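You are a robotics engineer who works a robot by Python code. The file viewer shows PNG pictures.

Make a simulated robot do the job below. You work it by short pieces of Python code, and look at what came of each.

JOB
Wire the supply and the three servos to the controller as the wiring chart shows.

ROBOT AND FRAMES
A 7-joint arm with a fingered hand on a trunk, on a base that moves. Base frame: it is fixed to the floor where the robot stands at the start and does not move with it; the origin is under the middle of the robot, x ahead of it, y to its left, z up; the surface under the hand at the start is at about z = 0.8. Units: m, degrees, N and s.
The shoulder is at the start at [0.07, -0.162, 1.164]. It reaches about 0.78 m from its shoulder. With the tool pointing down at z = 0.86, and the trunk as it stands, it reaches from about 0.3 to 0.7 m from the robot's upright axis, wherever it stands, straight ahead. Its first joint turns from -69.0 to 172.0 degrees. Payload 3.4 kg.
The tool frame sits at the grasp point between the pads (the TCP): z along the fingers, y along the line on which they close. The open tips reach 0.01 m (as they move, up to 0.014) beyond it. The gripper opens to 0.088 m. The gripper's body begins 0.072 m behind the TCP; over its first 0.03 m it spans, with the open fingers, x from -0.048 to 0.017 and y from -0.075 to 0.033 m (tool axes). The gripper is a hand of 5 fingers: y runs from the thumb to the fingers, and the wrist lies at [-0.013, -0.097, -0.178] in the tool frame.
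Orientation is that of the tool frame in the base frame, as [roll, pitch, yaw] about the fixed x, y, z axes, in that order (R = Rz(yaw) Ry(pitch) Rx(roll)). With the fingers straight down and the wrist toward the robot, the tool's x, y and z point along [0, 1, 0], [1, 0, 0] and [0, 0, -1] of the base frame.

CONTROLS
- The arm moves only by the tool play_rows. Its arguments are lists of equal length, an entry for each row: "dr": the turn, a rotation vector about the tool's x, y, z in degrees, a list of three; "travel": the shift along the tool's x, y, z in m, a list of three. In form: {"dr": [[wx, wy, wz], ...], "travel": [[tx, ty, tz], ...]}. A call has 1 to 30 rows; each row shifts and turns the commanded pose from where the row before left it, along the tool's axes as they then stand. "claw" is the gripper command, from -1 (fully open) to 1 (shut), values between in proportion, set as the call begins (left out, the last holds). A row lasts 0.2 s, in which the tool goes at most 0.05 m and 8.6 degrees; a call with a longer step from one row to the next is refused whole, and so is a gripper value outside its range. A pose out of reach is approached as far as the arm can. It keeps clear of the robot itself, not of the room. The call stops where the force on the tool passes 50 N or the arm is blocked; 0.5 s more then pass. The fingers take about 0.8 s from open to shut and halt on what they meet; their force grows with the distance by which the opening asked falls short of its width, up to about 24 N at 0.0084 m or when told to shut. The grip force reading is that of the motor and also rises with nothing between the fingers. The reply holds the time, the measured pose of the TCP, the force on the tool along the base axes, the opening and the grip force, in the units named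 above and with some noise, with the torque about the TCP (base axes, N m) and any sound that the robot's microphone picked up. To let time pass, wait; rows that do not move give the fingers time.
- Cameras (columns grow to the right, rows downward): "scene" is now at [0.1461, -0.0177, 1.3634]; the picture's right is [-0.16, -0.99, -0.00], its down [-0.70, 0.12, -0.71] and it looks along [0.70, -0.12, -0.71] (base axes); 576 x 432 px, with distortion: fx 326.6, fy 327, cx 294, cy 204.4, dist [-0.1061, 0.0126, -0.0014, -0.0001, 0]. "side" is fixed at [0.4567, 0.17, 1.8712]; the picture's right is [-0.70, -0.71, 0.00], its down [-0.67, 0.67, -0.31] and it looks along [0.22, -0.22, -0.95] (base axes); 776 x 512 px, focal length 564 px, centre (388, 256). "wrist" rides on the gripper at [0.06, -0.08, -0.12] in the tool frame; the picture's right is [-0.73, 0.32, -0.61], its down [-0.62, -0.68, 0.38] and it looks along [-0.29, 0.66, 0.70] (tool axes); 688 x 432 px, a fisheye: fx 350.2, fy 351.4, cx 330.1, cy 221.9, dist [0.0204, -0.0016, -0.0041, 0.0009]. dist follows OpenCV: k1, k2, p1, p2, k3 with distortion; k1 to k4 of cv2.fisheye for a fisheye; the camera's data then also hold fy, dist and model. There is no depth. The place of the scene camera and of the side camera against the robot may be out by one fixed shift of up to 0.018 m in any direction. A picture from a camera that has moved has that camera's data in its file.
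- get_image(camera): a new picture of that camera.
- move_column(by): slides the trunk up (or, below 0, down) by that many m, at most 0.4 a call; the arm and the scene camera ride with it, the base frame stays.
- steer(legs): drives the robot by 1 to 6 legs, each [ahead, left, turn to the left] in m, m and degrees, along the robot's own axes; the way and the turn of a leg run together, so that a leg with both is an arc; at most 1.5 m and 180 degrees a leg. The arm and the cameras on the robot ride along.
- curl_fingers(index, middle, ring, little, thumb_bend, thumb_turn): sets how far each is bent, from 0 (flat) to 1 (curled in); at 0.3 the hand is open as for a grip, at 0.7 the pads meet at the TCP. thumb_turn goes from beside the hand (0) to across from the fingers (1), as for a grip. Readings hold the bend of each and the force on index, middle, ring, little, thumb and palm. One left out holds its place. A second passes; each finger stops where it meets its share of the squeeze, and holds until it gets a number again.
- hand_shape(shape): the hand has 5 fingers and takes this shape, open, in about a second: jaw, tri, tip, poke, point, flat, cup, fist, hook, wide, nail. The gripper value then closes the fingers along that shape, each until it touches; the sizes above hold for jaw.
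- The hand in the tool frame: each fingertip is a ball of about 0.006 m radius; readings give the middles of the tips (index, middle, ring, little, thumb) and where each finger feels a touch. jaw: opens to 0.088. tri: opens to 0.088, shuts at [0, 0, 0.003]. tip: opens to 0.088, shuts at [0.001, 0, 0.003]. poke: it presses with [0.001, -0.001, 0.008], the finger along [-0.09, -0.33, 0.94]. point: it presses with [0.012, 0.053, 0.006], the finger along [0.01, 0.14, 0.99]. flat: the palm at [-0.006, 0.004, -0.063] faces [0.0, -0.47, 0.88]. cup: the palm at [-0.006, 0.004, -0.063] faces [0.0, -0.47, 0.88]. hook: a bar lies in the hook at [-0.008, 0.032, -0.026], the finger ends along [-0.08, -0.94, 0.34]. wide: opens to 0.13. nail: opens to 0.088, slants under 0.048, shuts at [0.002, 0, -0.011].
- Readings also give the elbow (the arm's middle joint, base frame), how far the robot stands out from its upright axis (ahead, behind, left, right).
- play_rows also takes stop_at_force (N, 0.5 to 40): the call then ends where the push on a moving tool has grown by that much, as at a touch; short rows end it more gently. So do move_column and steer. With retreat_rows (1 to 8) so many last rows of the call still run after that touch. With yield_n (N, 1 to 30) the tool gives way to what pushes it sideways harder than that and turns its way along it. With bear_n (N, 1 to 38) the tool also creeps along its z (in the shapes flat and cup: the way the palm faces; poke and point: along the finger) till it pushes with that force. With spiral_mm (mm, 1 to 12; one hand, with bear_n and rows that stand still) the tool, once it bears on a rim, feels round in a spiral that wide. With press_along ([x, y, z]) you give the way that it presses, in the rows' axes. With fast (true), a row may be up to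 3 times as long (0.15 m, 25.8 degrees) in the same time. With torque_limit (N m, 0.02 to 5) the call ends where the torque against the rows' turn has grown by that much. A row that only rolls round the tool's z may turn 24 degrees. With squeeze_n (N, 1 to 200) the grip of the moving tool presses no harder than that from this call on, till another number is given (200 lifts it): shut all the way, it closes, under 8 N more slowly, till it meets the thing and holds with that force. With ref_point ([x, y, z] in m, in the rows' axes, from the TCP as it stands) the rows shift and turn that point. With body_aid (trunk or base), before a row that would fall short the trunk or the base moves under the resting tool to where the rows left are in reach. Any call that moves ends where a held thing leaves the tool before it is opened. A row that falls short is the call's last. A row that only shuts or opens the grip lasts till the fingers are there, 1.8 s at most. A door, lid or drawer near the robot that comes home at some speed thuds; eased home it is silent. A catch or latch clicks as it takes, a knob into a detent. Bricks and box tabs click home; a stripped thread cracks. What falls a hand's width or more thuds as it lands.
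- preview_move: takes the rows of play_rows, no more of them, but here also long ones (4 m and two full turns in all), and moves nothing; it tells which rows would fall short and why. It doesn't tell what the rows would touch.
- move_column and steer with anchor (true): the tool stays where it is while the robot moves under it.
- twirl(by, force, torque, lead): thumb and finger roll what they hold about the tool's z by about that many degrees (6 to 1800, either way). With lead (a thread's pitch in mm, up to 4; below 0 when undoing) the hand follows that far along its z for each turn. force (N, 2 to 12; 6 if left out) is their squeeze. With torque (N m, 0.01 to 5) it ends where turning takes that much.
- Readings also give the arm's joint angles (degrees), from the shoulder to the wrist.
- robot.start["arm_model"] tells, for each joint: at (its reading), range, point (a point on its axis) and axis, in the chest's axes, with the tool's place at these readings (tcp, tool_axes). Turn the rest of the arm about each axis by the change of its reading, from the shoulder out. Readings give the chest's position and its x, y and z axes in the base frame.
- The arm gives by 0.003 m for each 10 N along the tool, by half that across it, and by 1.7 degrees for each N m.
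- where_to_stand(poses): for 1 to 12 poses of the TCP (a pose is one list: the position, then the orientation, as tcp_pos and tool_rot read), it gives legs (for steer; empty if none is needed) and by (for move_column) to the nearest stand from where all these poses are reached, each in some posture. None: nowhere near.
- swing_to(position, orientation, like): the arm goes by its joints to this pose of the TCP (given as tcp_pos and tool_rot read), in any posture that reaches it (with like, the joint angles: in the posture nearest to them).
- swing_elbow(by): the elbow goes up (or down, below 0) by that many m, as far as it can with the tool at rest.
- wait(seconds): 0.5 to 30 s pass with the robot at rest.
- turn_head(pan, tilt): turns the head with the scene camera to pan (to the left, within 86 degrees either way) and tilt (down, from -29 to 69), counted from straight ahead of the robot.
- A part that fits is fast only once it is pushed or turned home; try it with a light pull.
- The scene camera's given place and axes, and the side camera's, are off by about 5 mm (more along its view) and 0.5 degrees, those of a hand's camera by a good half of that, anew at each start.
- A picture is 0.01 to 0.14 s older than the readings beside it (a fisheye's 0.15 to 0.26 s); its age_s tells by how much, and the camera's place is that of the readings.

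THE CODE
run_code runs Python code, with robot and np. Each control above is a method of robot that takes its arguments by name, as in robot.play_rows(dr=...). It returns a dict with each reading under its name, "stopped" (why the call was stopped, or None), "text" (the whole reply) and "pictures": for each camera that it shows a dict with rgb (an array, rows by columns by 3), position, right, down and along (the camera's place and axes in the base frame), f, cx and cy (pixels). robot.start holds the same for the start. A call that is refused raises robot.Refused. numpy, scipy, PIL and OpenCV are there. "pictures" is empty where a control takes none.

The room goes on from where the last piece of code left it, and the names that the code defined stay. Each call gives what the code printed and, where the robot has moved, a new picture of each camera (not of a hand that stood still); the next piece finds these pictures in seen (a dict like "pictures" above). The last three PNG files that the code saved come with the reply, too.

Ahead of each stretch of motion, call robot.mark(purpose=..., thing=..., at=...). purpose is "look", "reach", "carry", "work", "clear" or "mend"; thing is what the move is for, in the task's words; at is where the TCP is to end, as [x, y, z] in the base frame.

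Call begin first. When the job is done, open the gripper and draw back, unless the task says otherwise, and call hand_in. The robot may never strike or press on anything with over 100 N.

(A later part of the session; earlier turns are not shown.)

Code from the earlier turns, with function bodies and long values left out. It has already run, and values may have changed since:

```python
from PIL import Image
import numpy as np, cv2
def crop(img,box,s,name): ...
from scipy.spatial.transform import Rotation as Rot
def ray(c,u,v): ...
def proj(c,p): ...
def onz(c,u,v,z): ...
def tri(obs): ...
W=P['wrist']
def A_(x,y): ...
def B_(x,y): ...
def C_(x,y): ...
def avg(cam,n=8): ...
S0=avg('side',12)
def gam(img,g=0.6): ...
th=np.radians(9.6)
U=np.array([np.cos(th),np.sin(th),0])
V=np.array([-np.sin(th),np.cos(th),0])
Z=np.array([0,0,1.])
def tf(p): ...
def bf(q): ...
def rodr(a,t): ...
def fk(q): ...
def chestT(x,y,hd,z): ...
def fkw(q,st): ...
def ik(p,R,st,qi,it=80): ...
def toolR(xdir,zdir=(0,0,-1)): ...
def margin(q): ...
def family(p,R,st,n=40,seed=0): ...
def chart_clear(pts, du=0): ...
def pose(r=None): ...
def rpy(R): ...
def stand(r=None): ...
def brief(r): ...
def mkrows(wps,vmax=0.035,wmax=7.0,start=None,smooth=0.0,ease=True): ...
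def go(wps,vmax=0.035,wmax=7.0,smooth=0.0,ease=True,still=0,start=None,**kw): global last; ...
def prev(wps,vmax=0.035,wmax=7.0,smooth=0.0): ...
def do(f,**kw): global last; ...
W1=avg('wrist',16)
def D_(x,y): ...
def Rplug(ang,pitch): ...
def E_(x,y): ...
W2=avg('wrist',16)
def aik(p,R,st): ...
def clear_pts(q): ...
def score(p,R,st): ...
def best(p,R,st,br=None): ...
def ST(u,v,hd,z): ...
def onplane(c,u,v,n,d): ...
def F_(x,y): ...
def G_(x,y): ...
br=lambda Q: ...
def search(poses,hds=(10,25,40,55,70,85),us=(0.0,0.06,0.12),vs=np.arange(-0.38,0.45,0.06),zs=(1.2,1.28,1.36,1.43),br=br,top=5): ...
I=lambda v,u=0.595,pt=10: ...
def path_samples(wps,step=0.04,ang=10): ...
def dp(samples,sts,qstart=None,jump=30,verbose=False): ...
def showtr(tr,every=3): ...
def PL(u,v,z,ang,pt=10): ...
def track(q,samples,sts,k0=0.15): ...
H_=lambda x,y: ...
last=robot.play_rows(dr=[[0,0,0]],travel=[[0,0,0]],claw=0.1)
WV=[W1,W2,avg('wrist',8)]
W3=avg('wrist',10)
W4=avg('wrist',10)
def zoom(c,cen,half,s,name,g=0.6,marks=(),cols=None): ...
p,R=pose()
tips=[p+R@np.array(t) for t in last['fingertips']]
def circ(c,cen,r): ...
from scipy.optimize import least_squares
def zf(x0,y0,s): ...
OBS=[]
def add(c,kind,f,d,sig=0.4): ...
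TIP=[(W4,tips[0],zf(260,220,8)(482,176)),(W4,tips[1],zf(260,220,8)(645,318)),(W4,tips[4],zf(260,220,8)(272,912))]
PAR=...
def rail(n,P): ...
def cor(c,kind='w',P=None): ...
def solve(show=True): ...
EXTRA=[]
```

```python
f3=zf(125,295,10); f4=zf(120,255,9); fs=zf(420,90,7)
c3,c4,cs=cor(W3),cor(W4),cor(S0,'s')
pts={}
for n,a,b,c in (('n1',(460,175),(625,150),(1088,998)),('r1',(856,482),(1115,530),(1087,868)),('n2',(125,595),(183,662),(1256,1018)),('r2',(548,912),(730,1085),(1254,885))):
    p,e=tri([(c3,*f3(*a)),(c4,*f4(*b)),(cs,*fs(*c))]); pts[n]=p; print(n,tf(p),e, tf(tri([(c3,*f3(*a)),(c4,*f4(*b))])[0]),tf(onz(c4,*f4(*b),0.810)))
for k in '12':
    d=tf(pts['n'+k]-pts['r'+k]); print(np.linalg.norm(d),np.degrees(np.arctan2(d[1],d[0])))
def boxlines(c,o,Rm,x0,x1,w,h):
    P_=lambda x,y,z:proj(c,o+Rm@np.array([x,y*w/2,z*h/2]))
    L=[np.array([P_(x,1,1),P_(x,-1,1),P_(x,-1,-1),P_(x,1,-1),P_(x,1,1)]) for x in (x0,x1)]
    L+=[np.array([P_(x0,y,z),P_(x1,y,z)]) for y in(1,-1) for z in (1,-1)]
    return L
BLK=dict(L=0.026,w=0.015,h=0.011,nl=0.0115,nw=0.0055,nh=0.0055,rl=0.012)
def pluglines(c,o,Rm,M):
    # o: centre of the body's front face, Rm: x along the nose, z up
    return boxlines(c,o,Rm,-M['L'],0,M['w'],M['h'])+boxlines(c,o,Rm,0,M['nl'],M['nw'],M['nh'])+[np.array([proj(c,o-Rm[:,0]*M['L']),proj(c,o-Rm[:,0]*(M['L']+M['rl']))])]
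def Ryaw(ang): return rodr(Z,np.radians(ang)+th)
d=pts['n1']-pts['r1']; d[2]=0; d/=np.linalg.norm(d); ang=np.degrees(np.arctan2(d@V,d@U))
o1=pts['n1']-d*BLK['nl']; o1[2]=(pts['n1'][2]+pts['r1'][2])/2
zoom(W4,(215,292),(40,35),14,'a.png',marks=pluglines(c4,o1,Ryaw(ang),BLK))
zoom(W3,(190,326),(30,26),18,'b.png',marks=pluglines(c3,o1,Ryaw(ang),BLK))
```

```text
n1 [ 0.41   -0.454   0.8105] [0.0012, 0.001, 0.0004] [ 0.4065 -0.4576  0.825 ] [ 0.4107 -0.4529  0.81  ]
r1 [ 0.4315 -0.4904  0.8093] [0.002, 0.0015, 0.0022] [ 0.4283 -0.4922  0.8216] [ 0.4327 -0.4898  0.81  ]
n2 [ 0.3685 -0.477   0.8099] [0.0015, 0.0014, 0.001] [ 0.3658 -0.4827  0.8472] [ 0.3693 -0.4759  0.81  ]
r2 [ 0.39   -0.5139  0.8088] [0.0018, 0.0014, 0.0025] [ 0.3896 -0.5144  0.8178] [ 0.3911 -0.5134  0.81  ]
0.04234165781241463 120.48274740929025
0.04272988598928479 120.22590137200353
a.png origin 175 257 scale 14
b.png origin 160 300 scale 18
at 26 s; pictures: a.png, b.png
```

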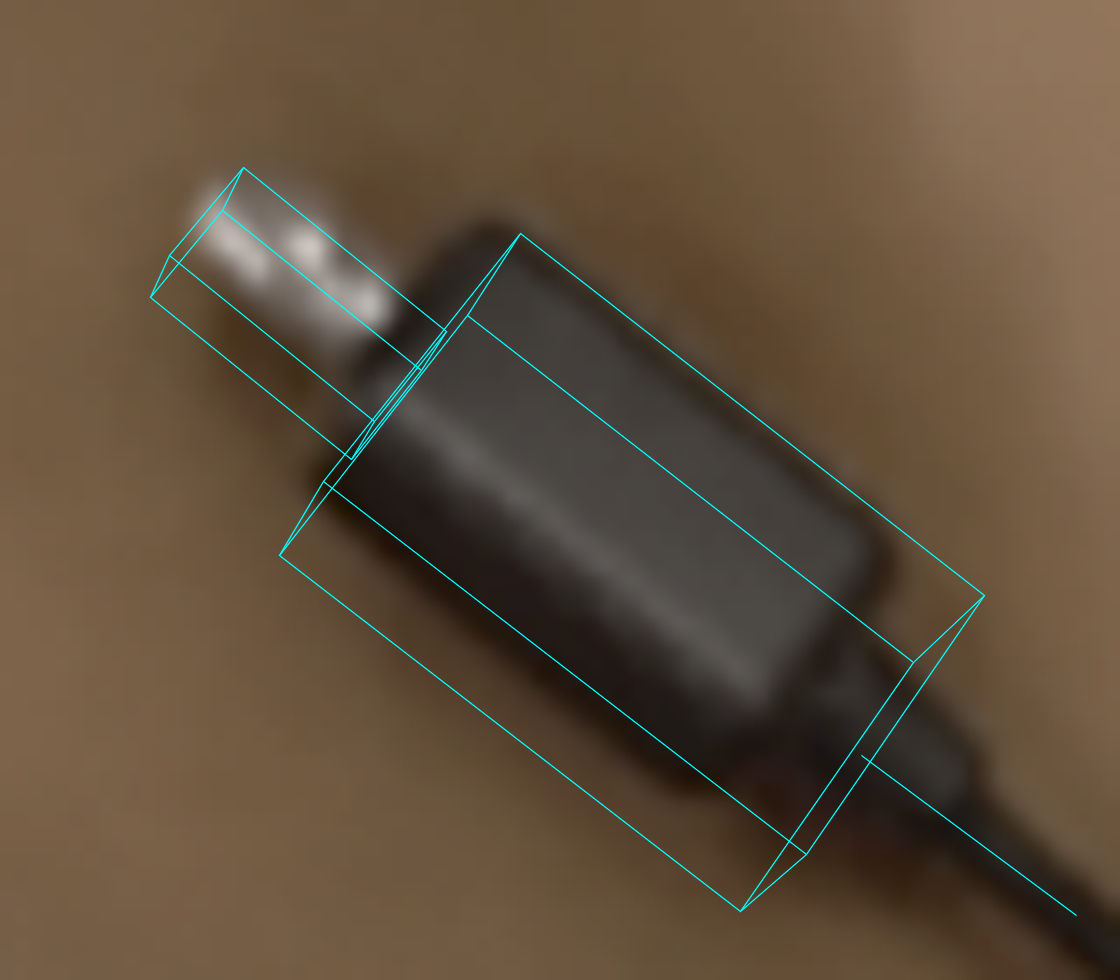

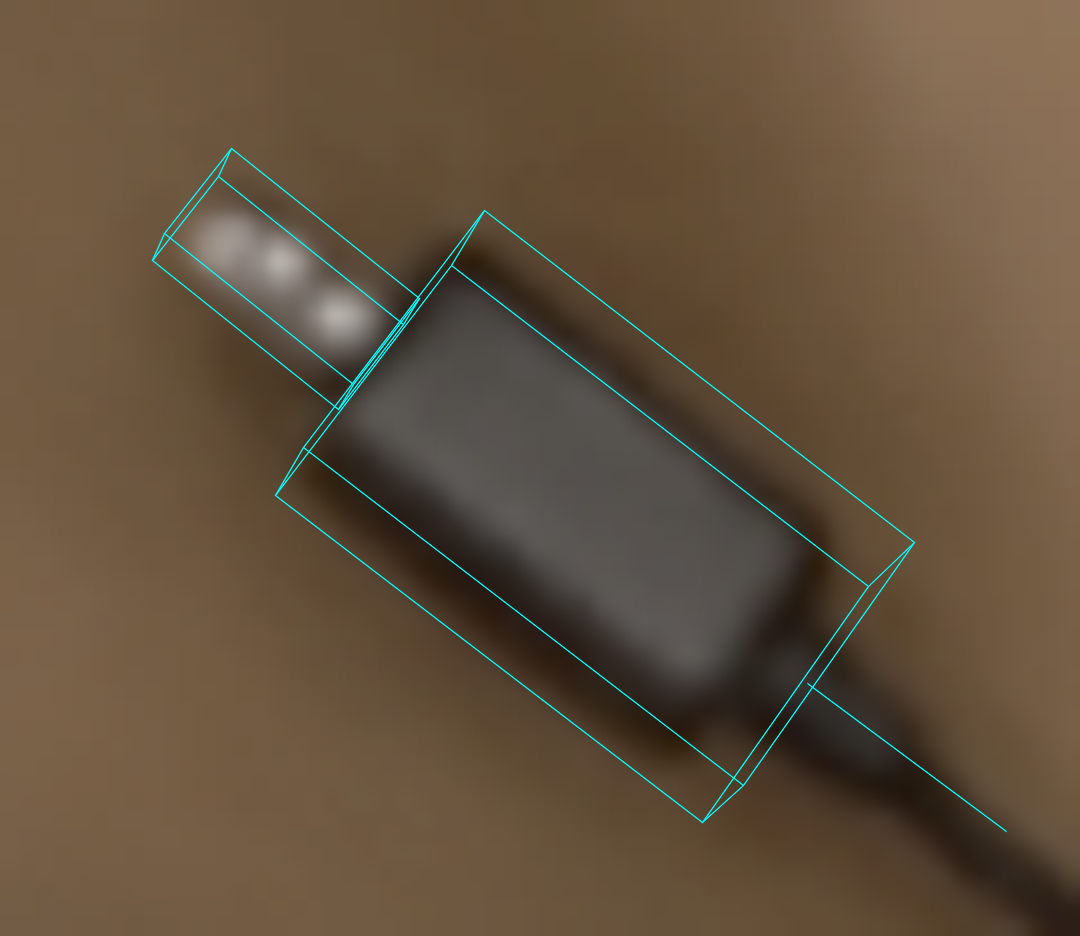

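```python
BLK=dict(L=0.023,w=0.012,h=0.011,nl=0.0095,nw=0.005,nh=0.005,rl=0.010)
n1=onz(c4,*f4(625,150),0.8105); r1=onz(c4,*f4(1115,530),0.8105)
d=(n1-r1)/np.linalg.norm(n1-r1); ang=np.degrees(np.arctan2(d@V,d@U)); o1=n1-d*BLK['nl']; print(ang,tf(o1))
Rg=Rplug(ang,8); gc=o1-0.0135*d; tg=gc-0.003*Rg[:,2]
go([(tg+0.022*Z,Rg)],vmax=0.02,claw=0.36)
print(last['fingertips'])
W5=avg('wrist',10); c5=cor(W5); p,R=pose(); tips=[p+R@np.array(t) for t in last['fingertips']]
zoom(W5,(290,295),(80,75),8,'a.png',marks=pluglines(c5,o1,Ryaw(ang),BLK)+[circ(c5,tips[i],0.006) for i in (0,1,4)])
```

```text
120.73840035717821 [ 0.4154 -0.4612  0.8105]
t 27.6 stop None tcp(uvz) [ 0.4216 -0.472   0.834 ] x [-0.5038  0.8519  0.1426] z [-0.0741  0.1219 -0.9898]
  F(uvz) [-0.9 -1.   0. ] T [-0.01  0.01 -0.02] w 0.0274 ff 0.0 [0.0, 0.0, 0.0, 0.1, 0.1, 0.0] q [72.1, 64.0, -104.0, 58.3, 144.4, -47.6, -72.1] elb [ 0.1435 -0.4571  1.1342] chest [-0.0006 -0.0031  1.1912]
  > joints allow a turn about the tool's z of: [20.0, -20.0]
[[0.0069, 0.0201, 0.0042], [-0.0075, 0.0201, 0.0025], [-0.0206, -0.0059, -0.0464], [-0.0297, -0.007, -0.0525], [0.0007, -0.0198, 0.0018]]
a.png origin 210 220 scale 8
at 28 s; pictures: scene, wrist, side, a.png
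```

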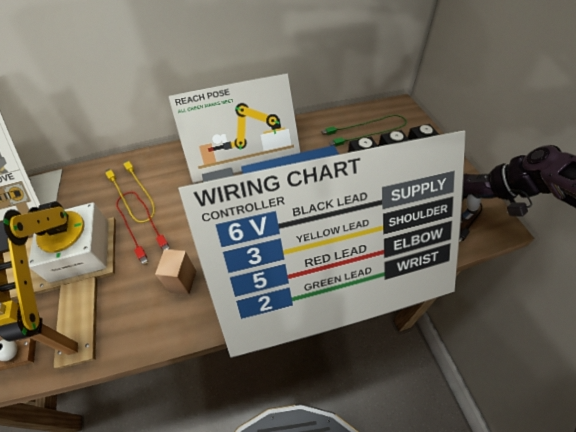

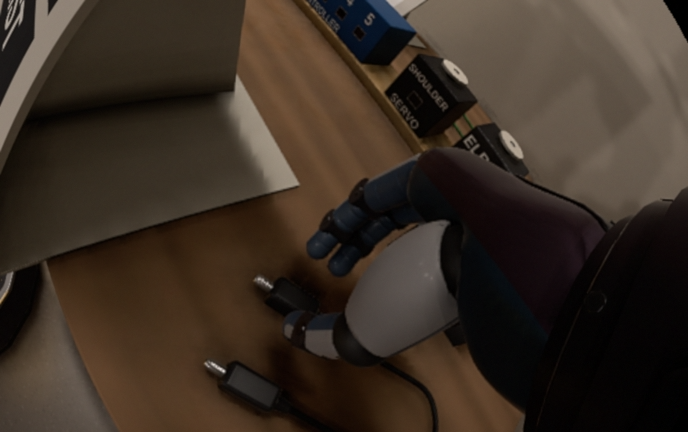

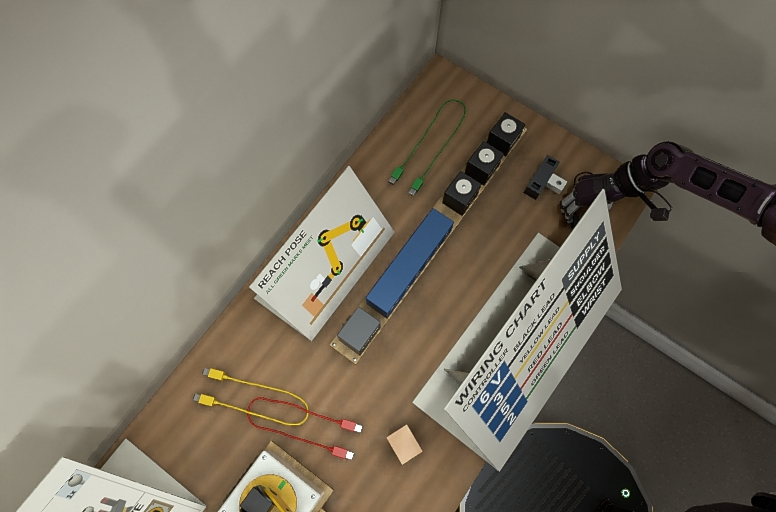

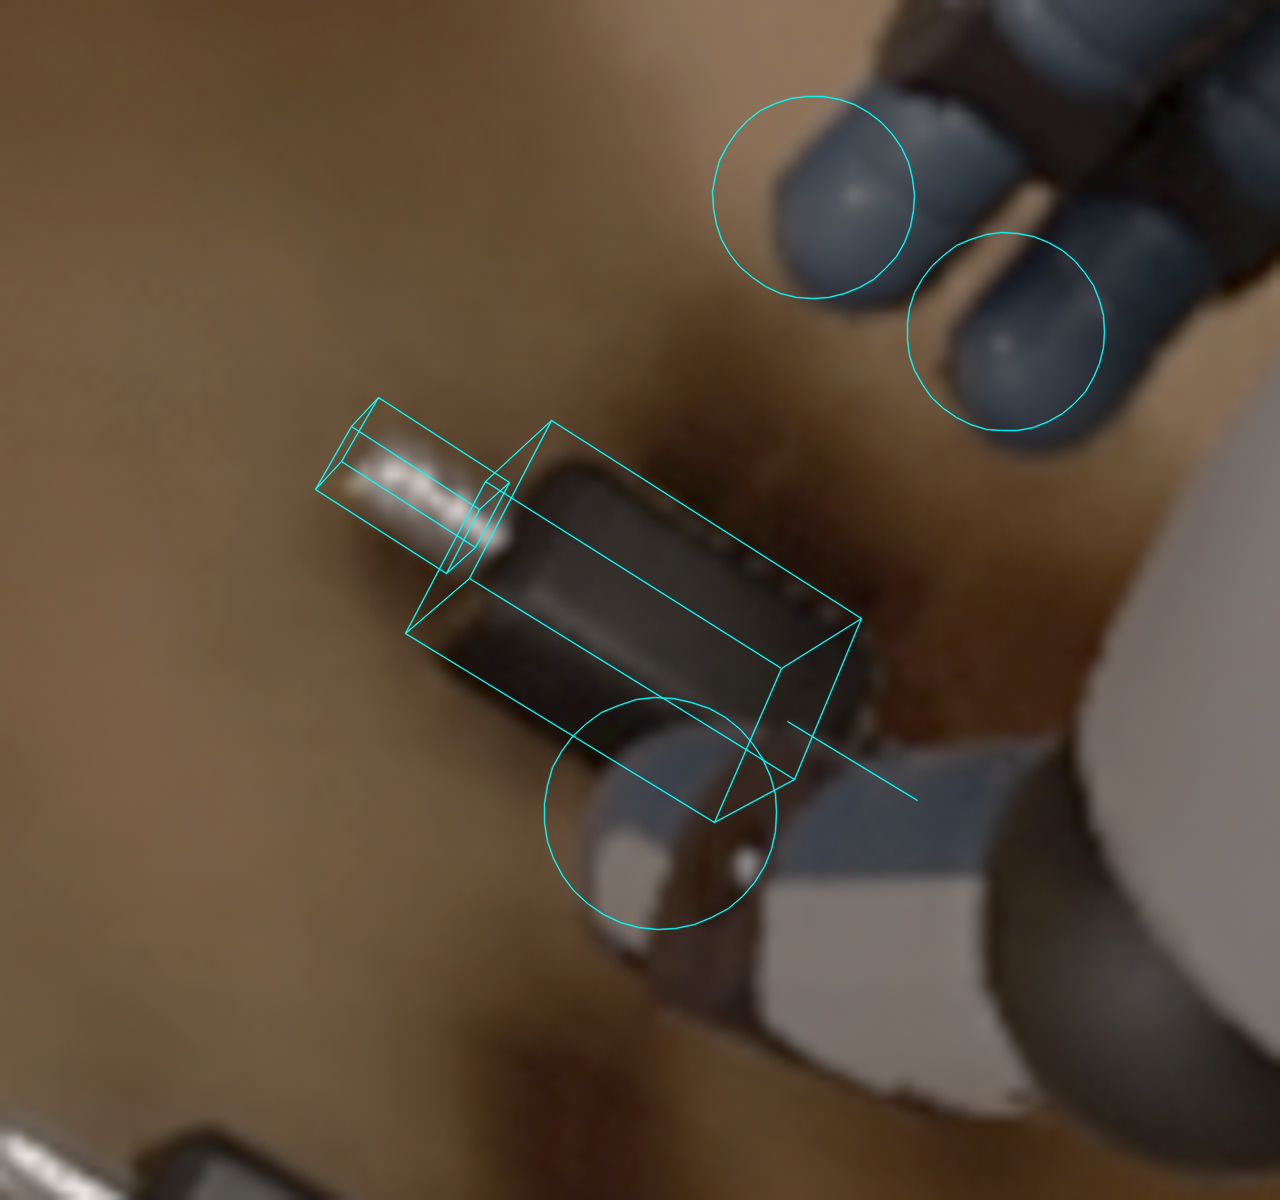

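```python
p,R=pose()
print('W5',R.T@(W5['position']-p), R.T@W5['right'],R.T@W5['along'])
p0,Rs=pose(robot.start); print('start',Rs.T@(W['position']-p0),Rs.T@W['right'],Rs.T@W['down'],Rs.T@W['along'])
r=robot.get_image(camera='wrist'); print([k for k in r])
for i in range(4):
    c=robot.get_image(camera='wrist')['pictures']['wrist']; print(c['position'],c['along'])
last=robot.wait(seconds=0.5); brief(last); print(last['fingertips'])
p,R=pose(); c=robot.get_image(camera='wrist')['pictures']['wrist']
print('now',R.T@(c['position']-p), R.T@c['right'],R.T@c['along'])
```

```text
W5 [ 0.0584 -0.0798 -0.1205] [-0.7265  0.3208 -0.6076] [-0.2899  0.6586  0.6944]
start [ 0.0584 -0.0789 -0.1205] [-0.7253  0.3234 -0.6079] [-0.6246 -0.6807  0.3829] [-0.29    0.6572  0.6957]
['stopped', 'text', 'taken', 'pictures']
[ 0.4074 -0.4155  0.9617] [ 0.6233  0.2809 -0.7298]
[ 0.4074 -0.4155  0.9617] [ 0.6233  0.2809 -0.7298]
[ 0.4074 -0.4155  0.9617] [ 0.6233  0.2809 -0.7298]
[ 0.4074 -0.4155  0.9617] [ 0.6233  0.2809 -0.7298]
t 28.1 stop None tcp(uvz) [ 0.4216 -0.4719  0.834 ] x [-0.5038  0.8519  0.1426] z [-0.0711  0.1237 -0.9898]
  F(uvz) [ 0.1 -0.9 -0.4] T [-0.   -0.02 -0.01] w 0.0278 ff 0.0 [0.0, 0.0, 0.0, 0.0, 0.0, 0.0] q [72.1, 64.0, -104.0, 58.4, 144.4, -47.6, -72.1] elb [ 0.1435 -0.4571  1.1342] chest [-0.0007 -0.0031  1.1912]
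  > mean force: [-0.24, -0.63, -0.16]
[[0.0069, 0.0201, 0.0042], [-0.0075, 0.0201, 0.0025], [-0.0206, -0.0059, -0.0464], [-0.0297, -0.007, -0.0525], [0.0002, -0.021, 0.0015]]
now [ 0.0583 -0.0795 -0.1208] [-0.7262  0.3232 -0.6068] [-0.2899  0.6563  0.6965]
at 28 s; pictures: scene, wrist, side
```

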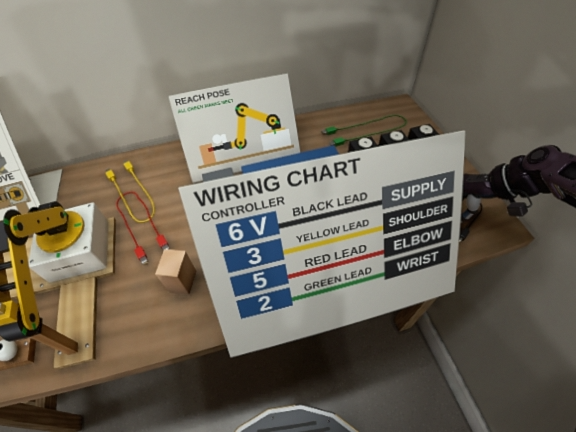

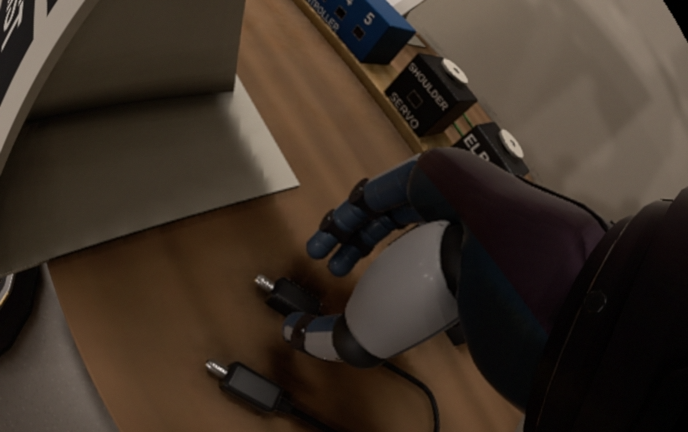

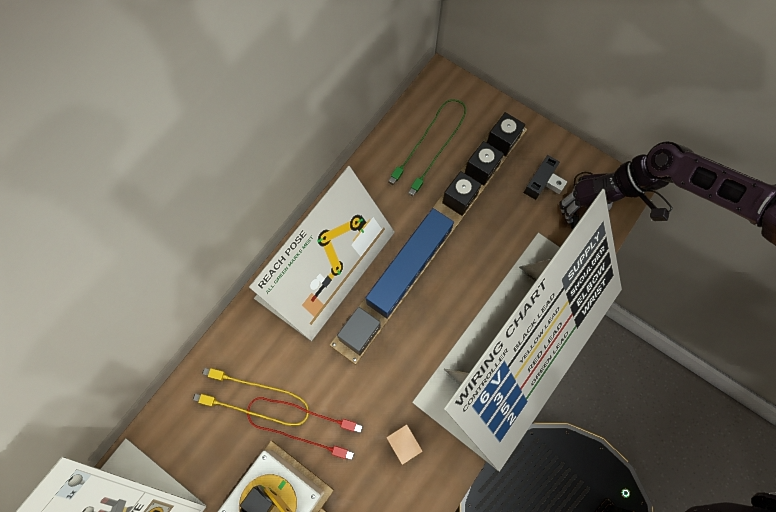

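```python
MOUNT=[]
def note_mount(c,r=None):
    p,R=pose(r); M=np.c_[c['right'],c['down'],c['along']]; MOUNT.append((R.T@(c['position']-p),Rot.from_matrix(R.T@M)))
note_mount(W,robot.start); note_mount(W4,W4['rd']); note_mount(c)
def toolfrom(c):
    t=np.mean([m[0] for m in MOUNT],0); Rm=Rot.concatenate([m[1] for m in MOUNT]).mean().as_matrix()
    M=Rot.from_matrix(np.c_[c['right'],c['down'],c['along']]).as_matrix(); R=M@Rm.T; return c['position']-R@t,R
def snap(n=10):
    c=avg('wrist',n); c['rd']=last; note_mount(c); return c
W5=avg('wrist',12); W5['rd']=last
def tipsw(c):
    p,R=toolfrom(c); return [p+R@np.array(t) for t in c['rd']['fingertips']]
fa=zoom(W5,(420,85),(110,85),6,'a.png',g=0.5,marks=[proj(cor(W5),rail(n,PAR)) for n in('p4','p5','ctl_TFR','ctl_TBR','ctl_BFR','sh_TFL','sh_BFL','sh_TFR','sh_BFR','sh_TBR','psh','el_TFL','el_TBL')])
fb=zoom(W5,(280,300),(90,125),5,'b.png')
```

```text
a.png origin 310 0 scale 6
b.png origin 190 175 scale 5
at 28 s; pictures: a.png, b.png
```

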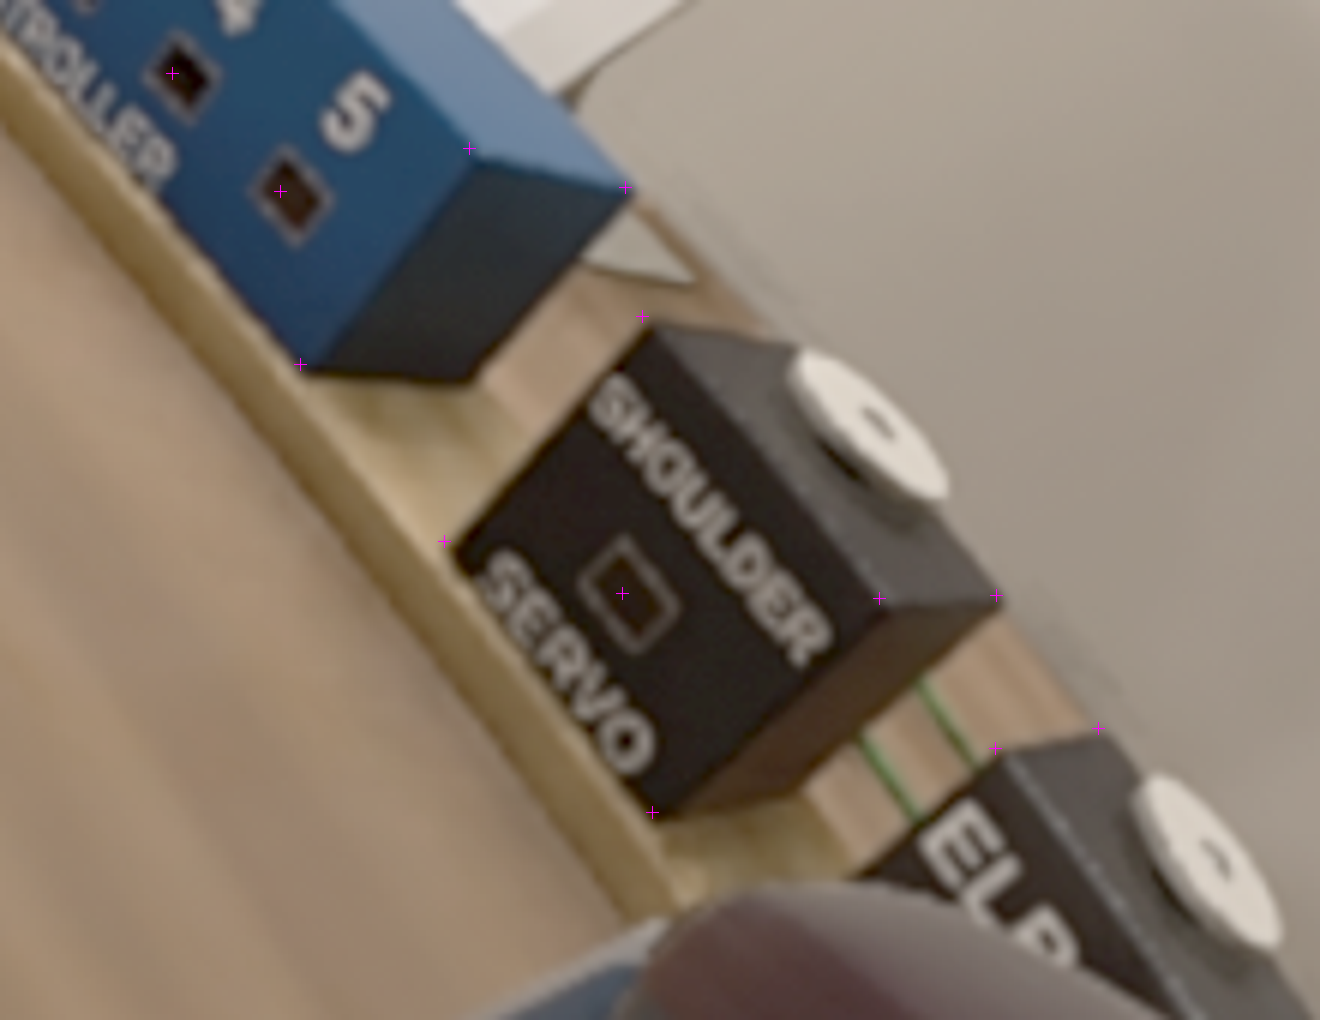

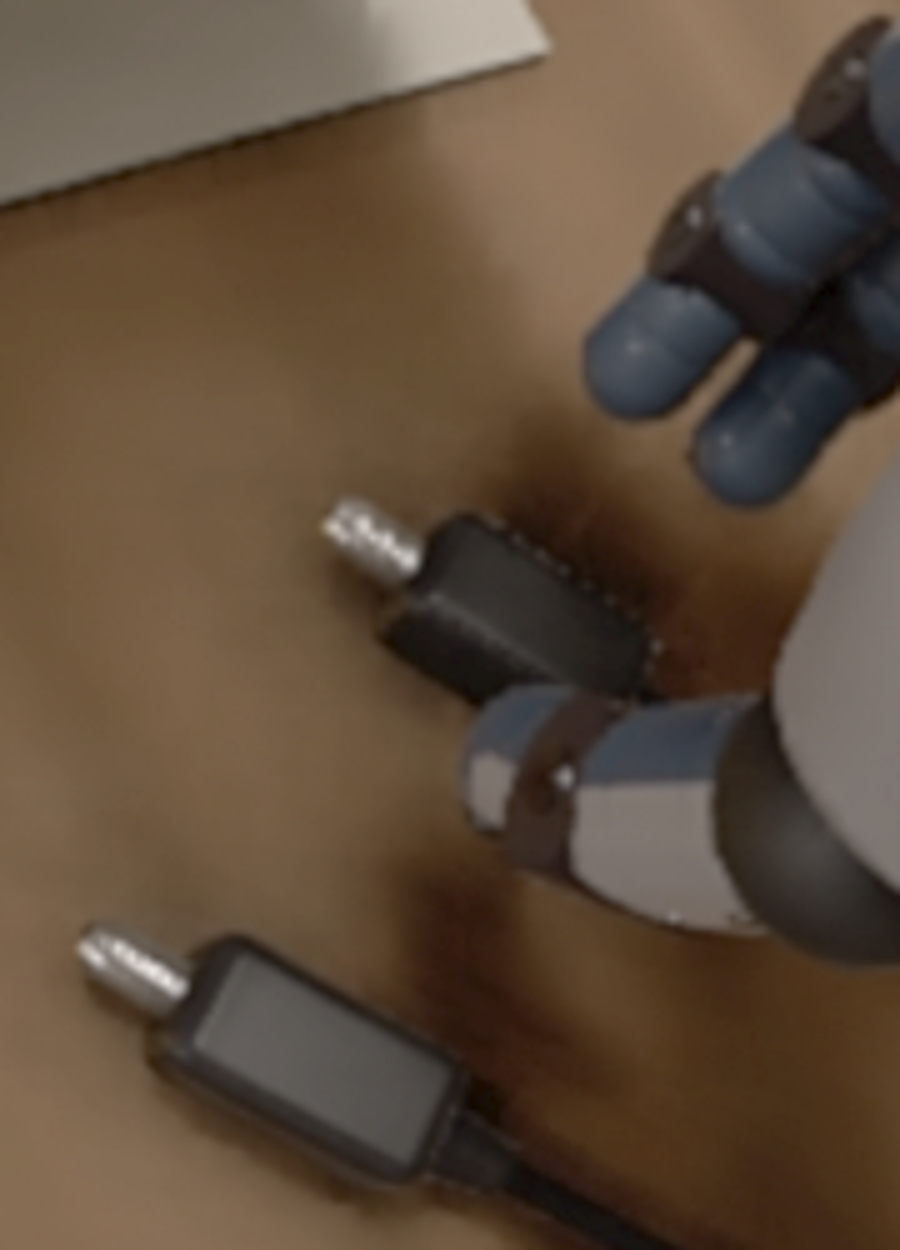

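```python
add(W5,'w',fa,dict(p4=(181,79),p5=(290,196),ctl_TFR=(478,158),ctl_TBR=(636,192),ctl_BFR=(303,372),ctl_BBR=(470,383),sh_TFL=(650,322),sh_BFL=(451,549),sh_TFR=(887,606),sh_BFR=(660,822),sh_TBR=(1005,602),psh=(628,596),el_TFL=(1004,754),el_TBL=(1108,733),f_horn=(879,425),f_pose=(696,284)),0.4)
add(W5,'w',fb,dict(f_foot=(552,50)),0.4)
for n,q in dict(f_n1=pts['n1'],f_n2=pts['n2'],f_r2=pts['r2']).items():
    for k in range(3): PAR[n+str(k)]=tf(q)[k]
add(W3,'w',f3,dict(f_n1=(460,175),f_n2=(125,595),f_r2=(548,912)),0.7); add(W4,'w',f4,dict(f_n1=(625,150),f_n2=(183,662),f_r2=(730,1085)),0.7); add(W5,'w',fb,dict(f_n1=(333,511),f_n2=(86,940),f_r2=(515,1178)),0.7)
add(S0,'s',fs,dict(f_n1=(1088,998),f_n2=(1256,1018),f_r2=(1254,885)),0.5)
t4=tipsw(W4); t5=tipsw(W5); g4=zf(260,220,8)
TIP=[(W4,t4[0],g4(482,176)),(W4,t4[1],g4(645,318)),(W4,t4[4],g4(272,912)),(W5,t5[0],fb(638,366)),(W5,t5[1],fb(746,454)),(W5,t5[4],fb(536,758))]
solve()
c5=cor(W5); n1=rail('f_n1',PAR); p,R=toolfrom(W5)
o1=n1-d*BLK['nl']; gc=o1-0.0135*d
print('grip centre in tool',R.T@(gc-p), tf(gc))
zoom(W5,(290,295),(80,75),8,'a.png',marks=pluglines(c5,o1,Ryaw(ang),BLK)+[circ(c5,t5[i],0.006) for i in (0,1,4)])
```

```text
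rms 0.8892658209012121
th -0.1592±0.1332; uf 0.6131±0.0007; ub 0.6610±0.0007; zb 0.8168±0.0012; ctl_t 0.8643±0.0013; sup_t 0.8679±0.0013; sv_t 0.8667±0.0012; zp 0.8352±0.0012; zp6 0.8337±0.0017; zps 0.8352±0.0018; zpv 0.8355±0.0013; sup_L -0.0066±0.0012; sup_R -0.0698±0.0011; ctl_L -0.0915±0.0011; ctl_R -0.3092±0.0008; sh_L -0.3497±0.0007; sv_w 0.0551±0.0003; sv_d 0.0815±0.0003; v6 -0.1146±0.0012; v1 -0.1546±0.0011; dv 0.0328±0.0002; wx -0.0003±0.0005; wy 0.0005±0.0006; wz 0.0014±0.0017; wa -0.0973±0.1241; wb 0.5602±0.1407; wc -0.1079±0.1198; sx -0.0097±0.0051; sy -0.0158±0.0056; sz 0.0082±0.0040; sa -0.5573±0.2936; sb 0.4792±0.2720; sc -0.1150±0.1463; f_horn0 0.6370±0.0010; f_horn1 -0.3770±0.0008; f_horn2 0.8758±0.0013; f_pose0 0.8444±0.0042; f_pose1 -0.2464±0.0025; f_pose2 0.8060±0.0023; f_foot0 0.4698±0.0014; f_foot1 -0.4124±0.0008; f_foot2 0.8060±0.0018; f_n10 0.4098±0.0011; f_n11 -0.4530±0.0006; f_n12 0.8112±0.0017; f_n20 0.3684±0.0011; f_n21 -0.4763±0.0006; f_n22 0.8114±0.0020; f_r20 0.3899±0.0011; f_r21 -0.5135±0.0007; f_r22 0.8118±0.0019
[('ctl_TFR', 'w', array([ 1.2, -0.1])), ('sh_BFR', 'w', array([-1.1,  0.3])), ('sh_TBR', 'w', array([1.5, 0.1])), ('sup_TFL', 's', array([-1.3, -1.2])), ('f_r2', 's', array([ 0. , -1.4]))]
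tips [array([-0.1,  0.4]), array([-0.7, -1. ]), array([ 1.3, -0.1]), array([-1.8, -0.8]), array([ 0.6, -1.6]), array([0.1, 1.4])]
[[-1.4 -0.4 -0.  -0.8  1.4  0.5]
 [ 0.7  0.4 -0.1  0.4 -0.6  0.3]
 [ 0.6  0.6  2.   1.8 -1.1 -3.8]
 [ 0.5 -2.1 -1.  -1.4  0.2 -0. ]
 [-0.8  1.  -0.4  0.5  0.5  0.9]]
grip centre in tool [-0.0033  0.      0.023 ] [ 0.4216 -0.4728  0.8112]
a.png origin 210 220 scale 8
at 28 s; pictures: a.png
```

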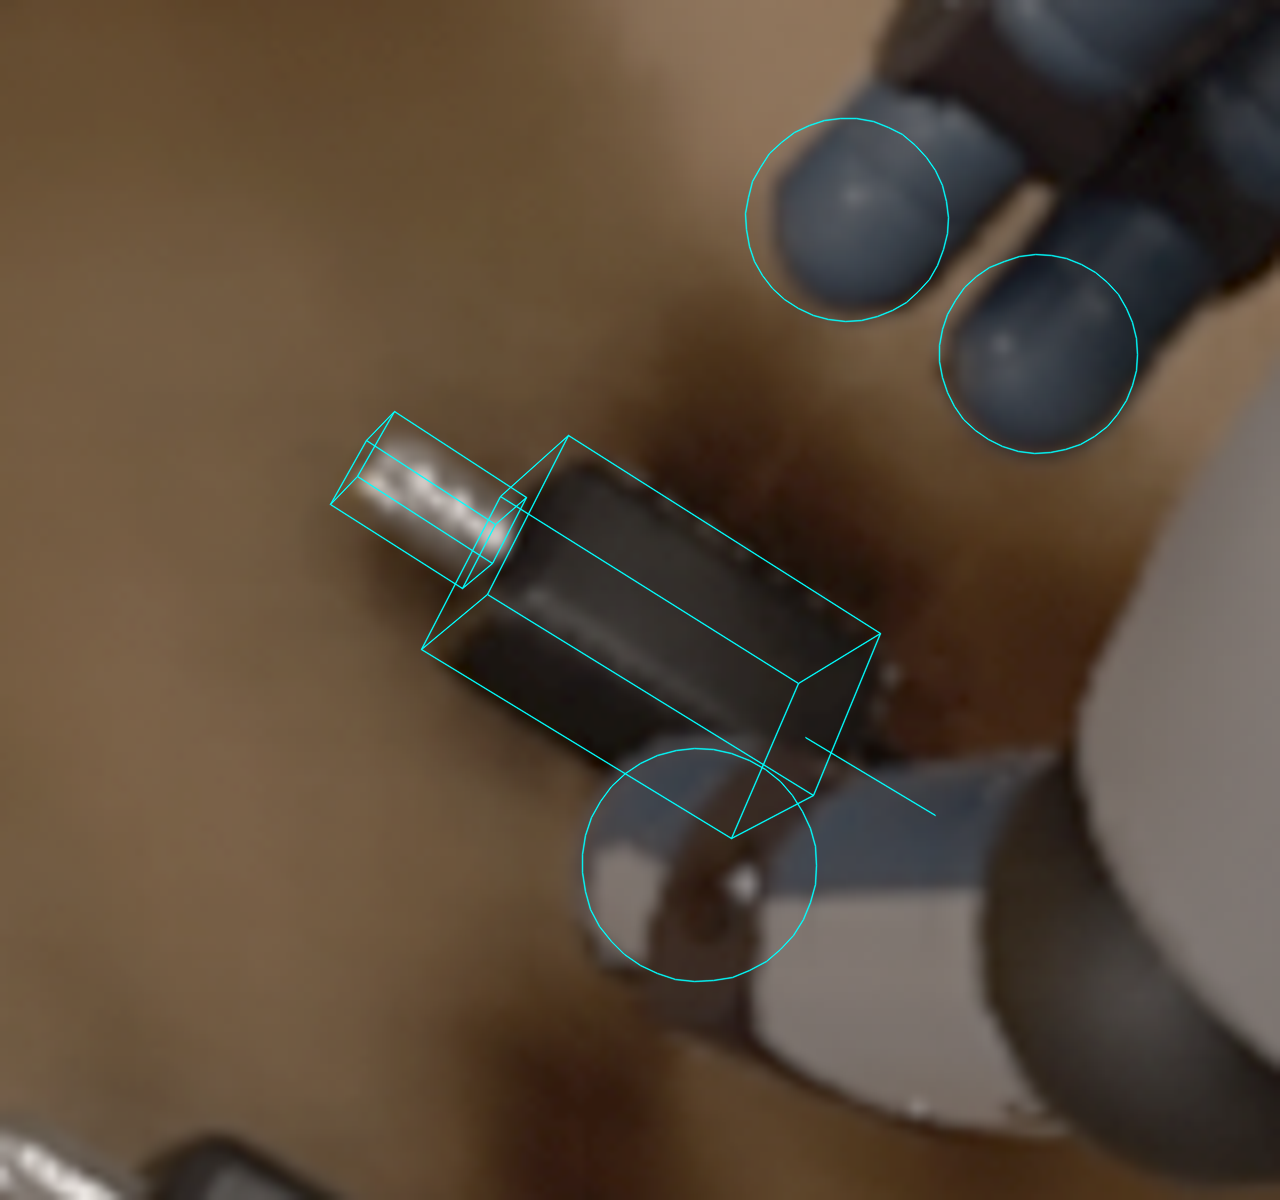

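```python
p,R=pose()
go([(p-0.0007*d-0.024*Z,None)],vmax=0.003,ease=False,stop_at_force=2.5)
print(last['fingertips'])
W6=snap(8); c6=cor(W6); t6=tipsw(W6); print([tf(t) for t in t6])
zoom(W6,(300,285),(70,65),9,'a.png',marks=pluglines(c6,o1,Ryaw(ang),BLK)+[circ(c6,t6[i],0.006) for i in (0,1,4)])
```

```text
t 30.2 stop None tcp(uvz) [ 0.422  -0.472   0.8104] x [-0.5038  0.8519  0.1426] z [-0.0711  0.1237 -0.9898]
  F(uvz) [ 0.3 -0.2  1.3] T [-0.01 -0.03  0.02] w 0.0277 ff 0.1 [0.1, 1.2, 0.0, 0.0, 0.0, 0.0] q [66.0, 61.5, -98.5, 53.8, 144.1, -48.3, -74.5] elb [ 0.1484 -0.4511  1.116 ] chest [ 0.0003 -0.0041  1.1881]
  > touch: [-, [-0.0113, 0.0179, 0.0103], -, -, -]
  > joints allow a turn about the tool's z of: [30.0, -20.0]
[[0.0069, 0.0201, 0.0042], [-0.0075, 0.0201, 0.0025], [-0.0206, -0.0059, -0.0464], [-0.0297, -0.007, -0.0525], [0.0002, -0.021, 0.0015]]
[array([ 0.4356, -0.4557,  0.8082]), array([ 0.443 , -0.4682,  0.8079]), array([ 0.4306, -0.4986,  0.8544]), array([ 0.4347, -0.5077,  0.8591]), array([ 0.4038, -0.4827,  0.8099])]
a.png origin 230 220 scale 9
at 30 s; pictures: scene, wrist, side, a.png
```

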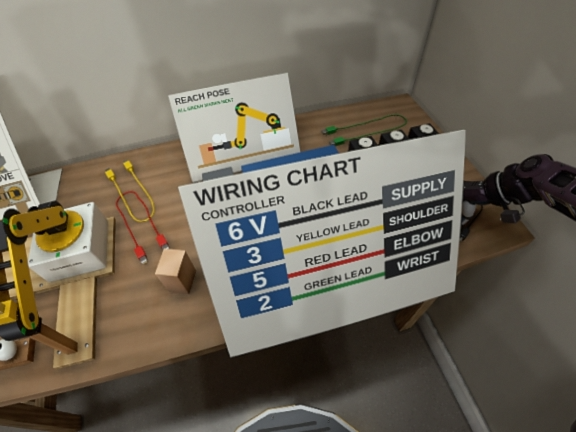

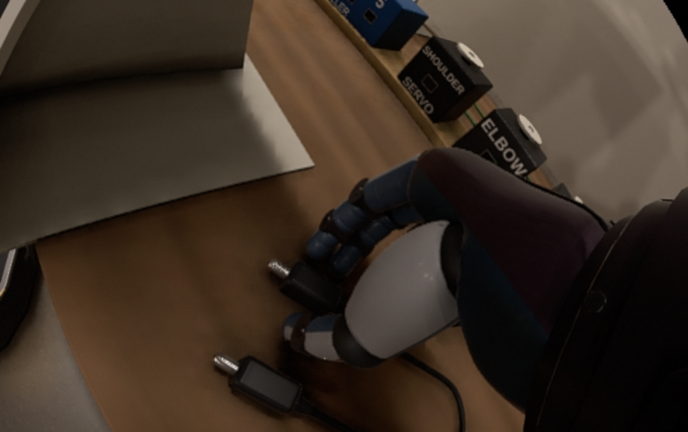

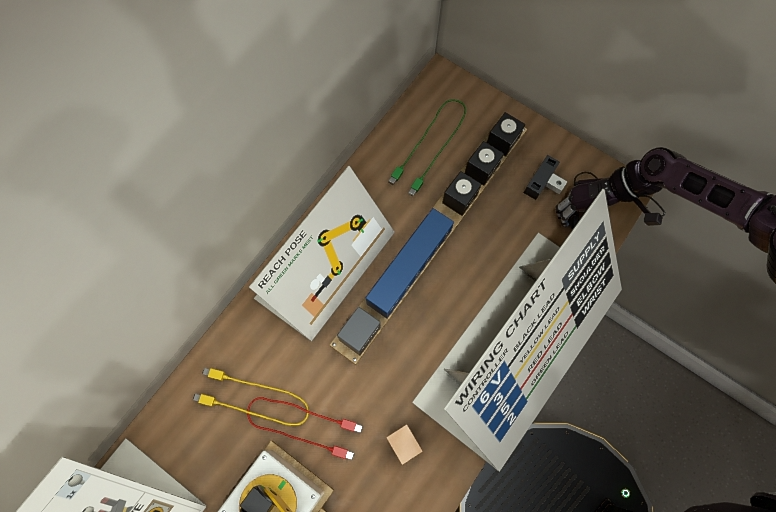

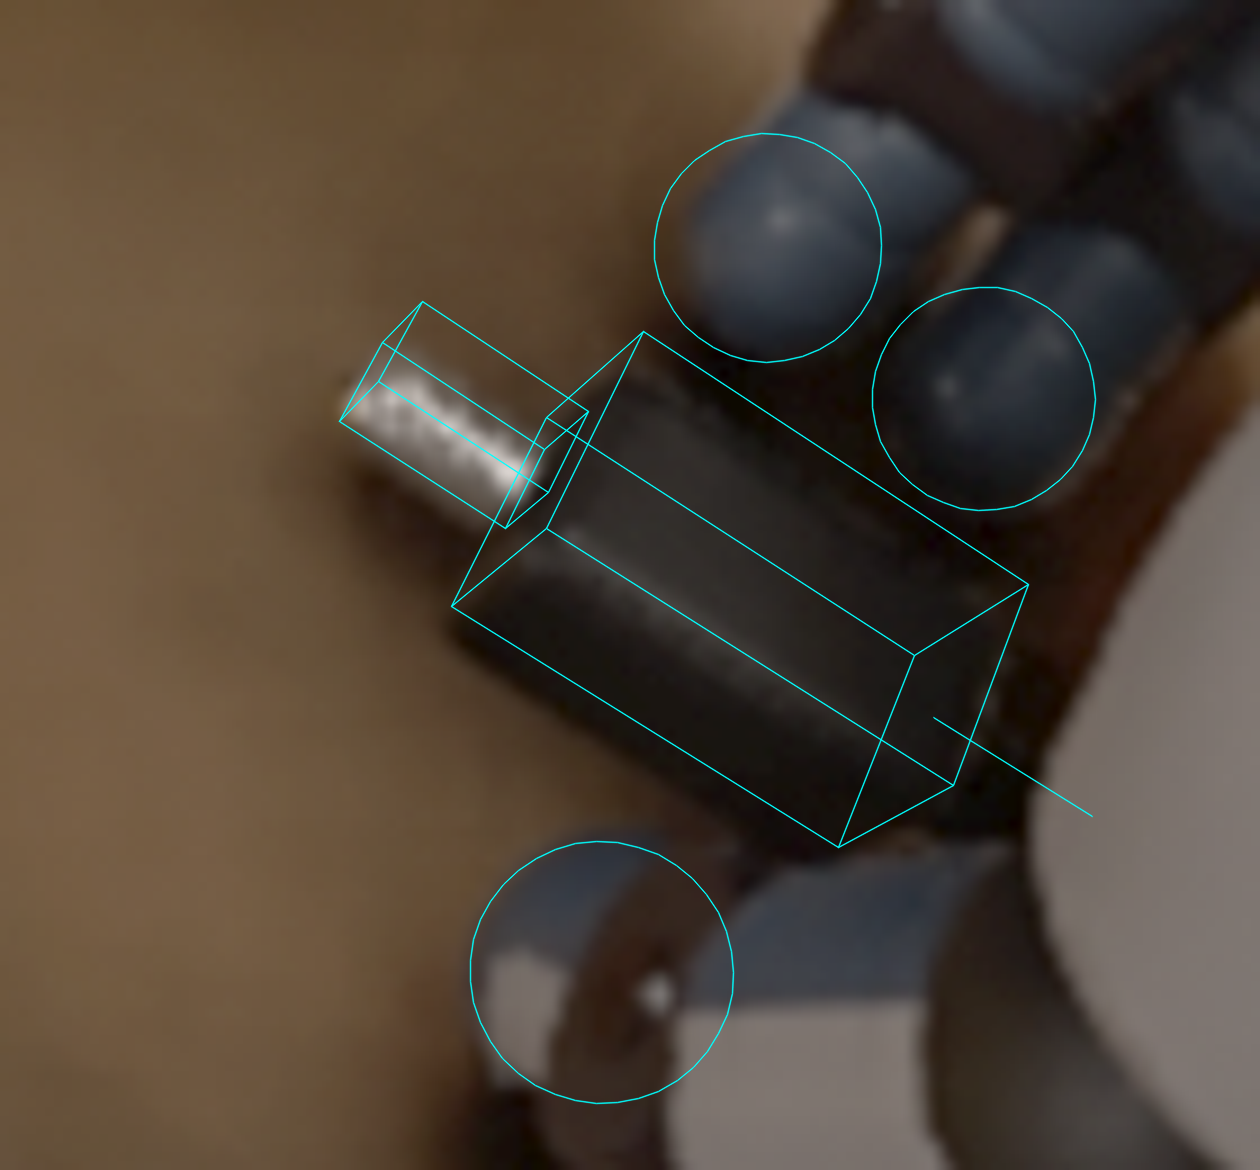

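```python
p,R=pose()
last=robot.play_rows(dr=[[0,0,0]],travel=[(R.T@(0.0005*Z)).tolist()],claw=1,squeeze_n=8)
last=robot.play_rows(dr=[[0,0,0]]*2,travel=[[0,0,0]]*2,claw=1,squeeze_n=18); brief(last); print(last['fingertips'])
W7=snap(8); c7=cor(W7); t7=tipsw(W7)
zoom(W7,(300,285),(70,65),9,'a.png',marks=[circ(c7,t7[i],0.006) for i in (0,1,4)])
```

```text
t 32.2 stop None tcp(uvz) [ 0.4218 -0.4721  0.81  ] x [-0.5038  0.8519  0.1426] z [-0.0726  0.1228 -0.9898]
  F(uvz) [ 0.1 -0.5  1.7] T [ 0.02 -0.   -0.02] w 0.0085 ff 17.9 [9.3, 7.7, 0.0, 0.0, 17.2, 0.1] q [66.0, 61.5, -98.5, 53.8, 144.1, -48.3, -74.5] elb [ 0.153  -0.4503  1.1155] chest [ 0.0004 -0.0042  1.188 ]
  > mean force: [-0.07, 0.17, 0.61]
  > touch: [[0.0078, 0.0051, 0.0036], [-0.0065, 0.0055, 0.0027], -, -, [-0.0003, -0.0084, 0.0024]]
  > joints allow a turn about the tool's z of: [30.0, -20.0]
[[0.008, 0.0082, 0.0028], [-0.0072, 0.0085, 0.0034], [-0.0212, -0.0057, -0.0521], [-0.0303, -0.0074, -0.057], [0.0, -0.0121, 0.0019]]
a.png origin 230 220 scale 9
at 32 s; pictures: scene, wrist, side, a.png
```

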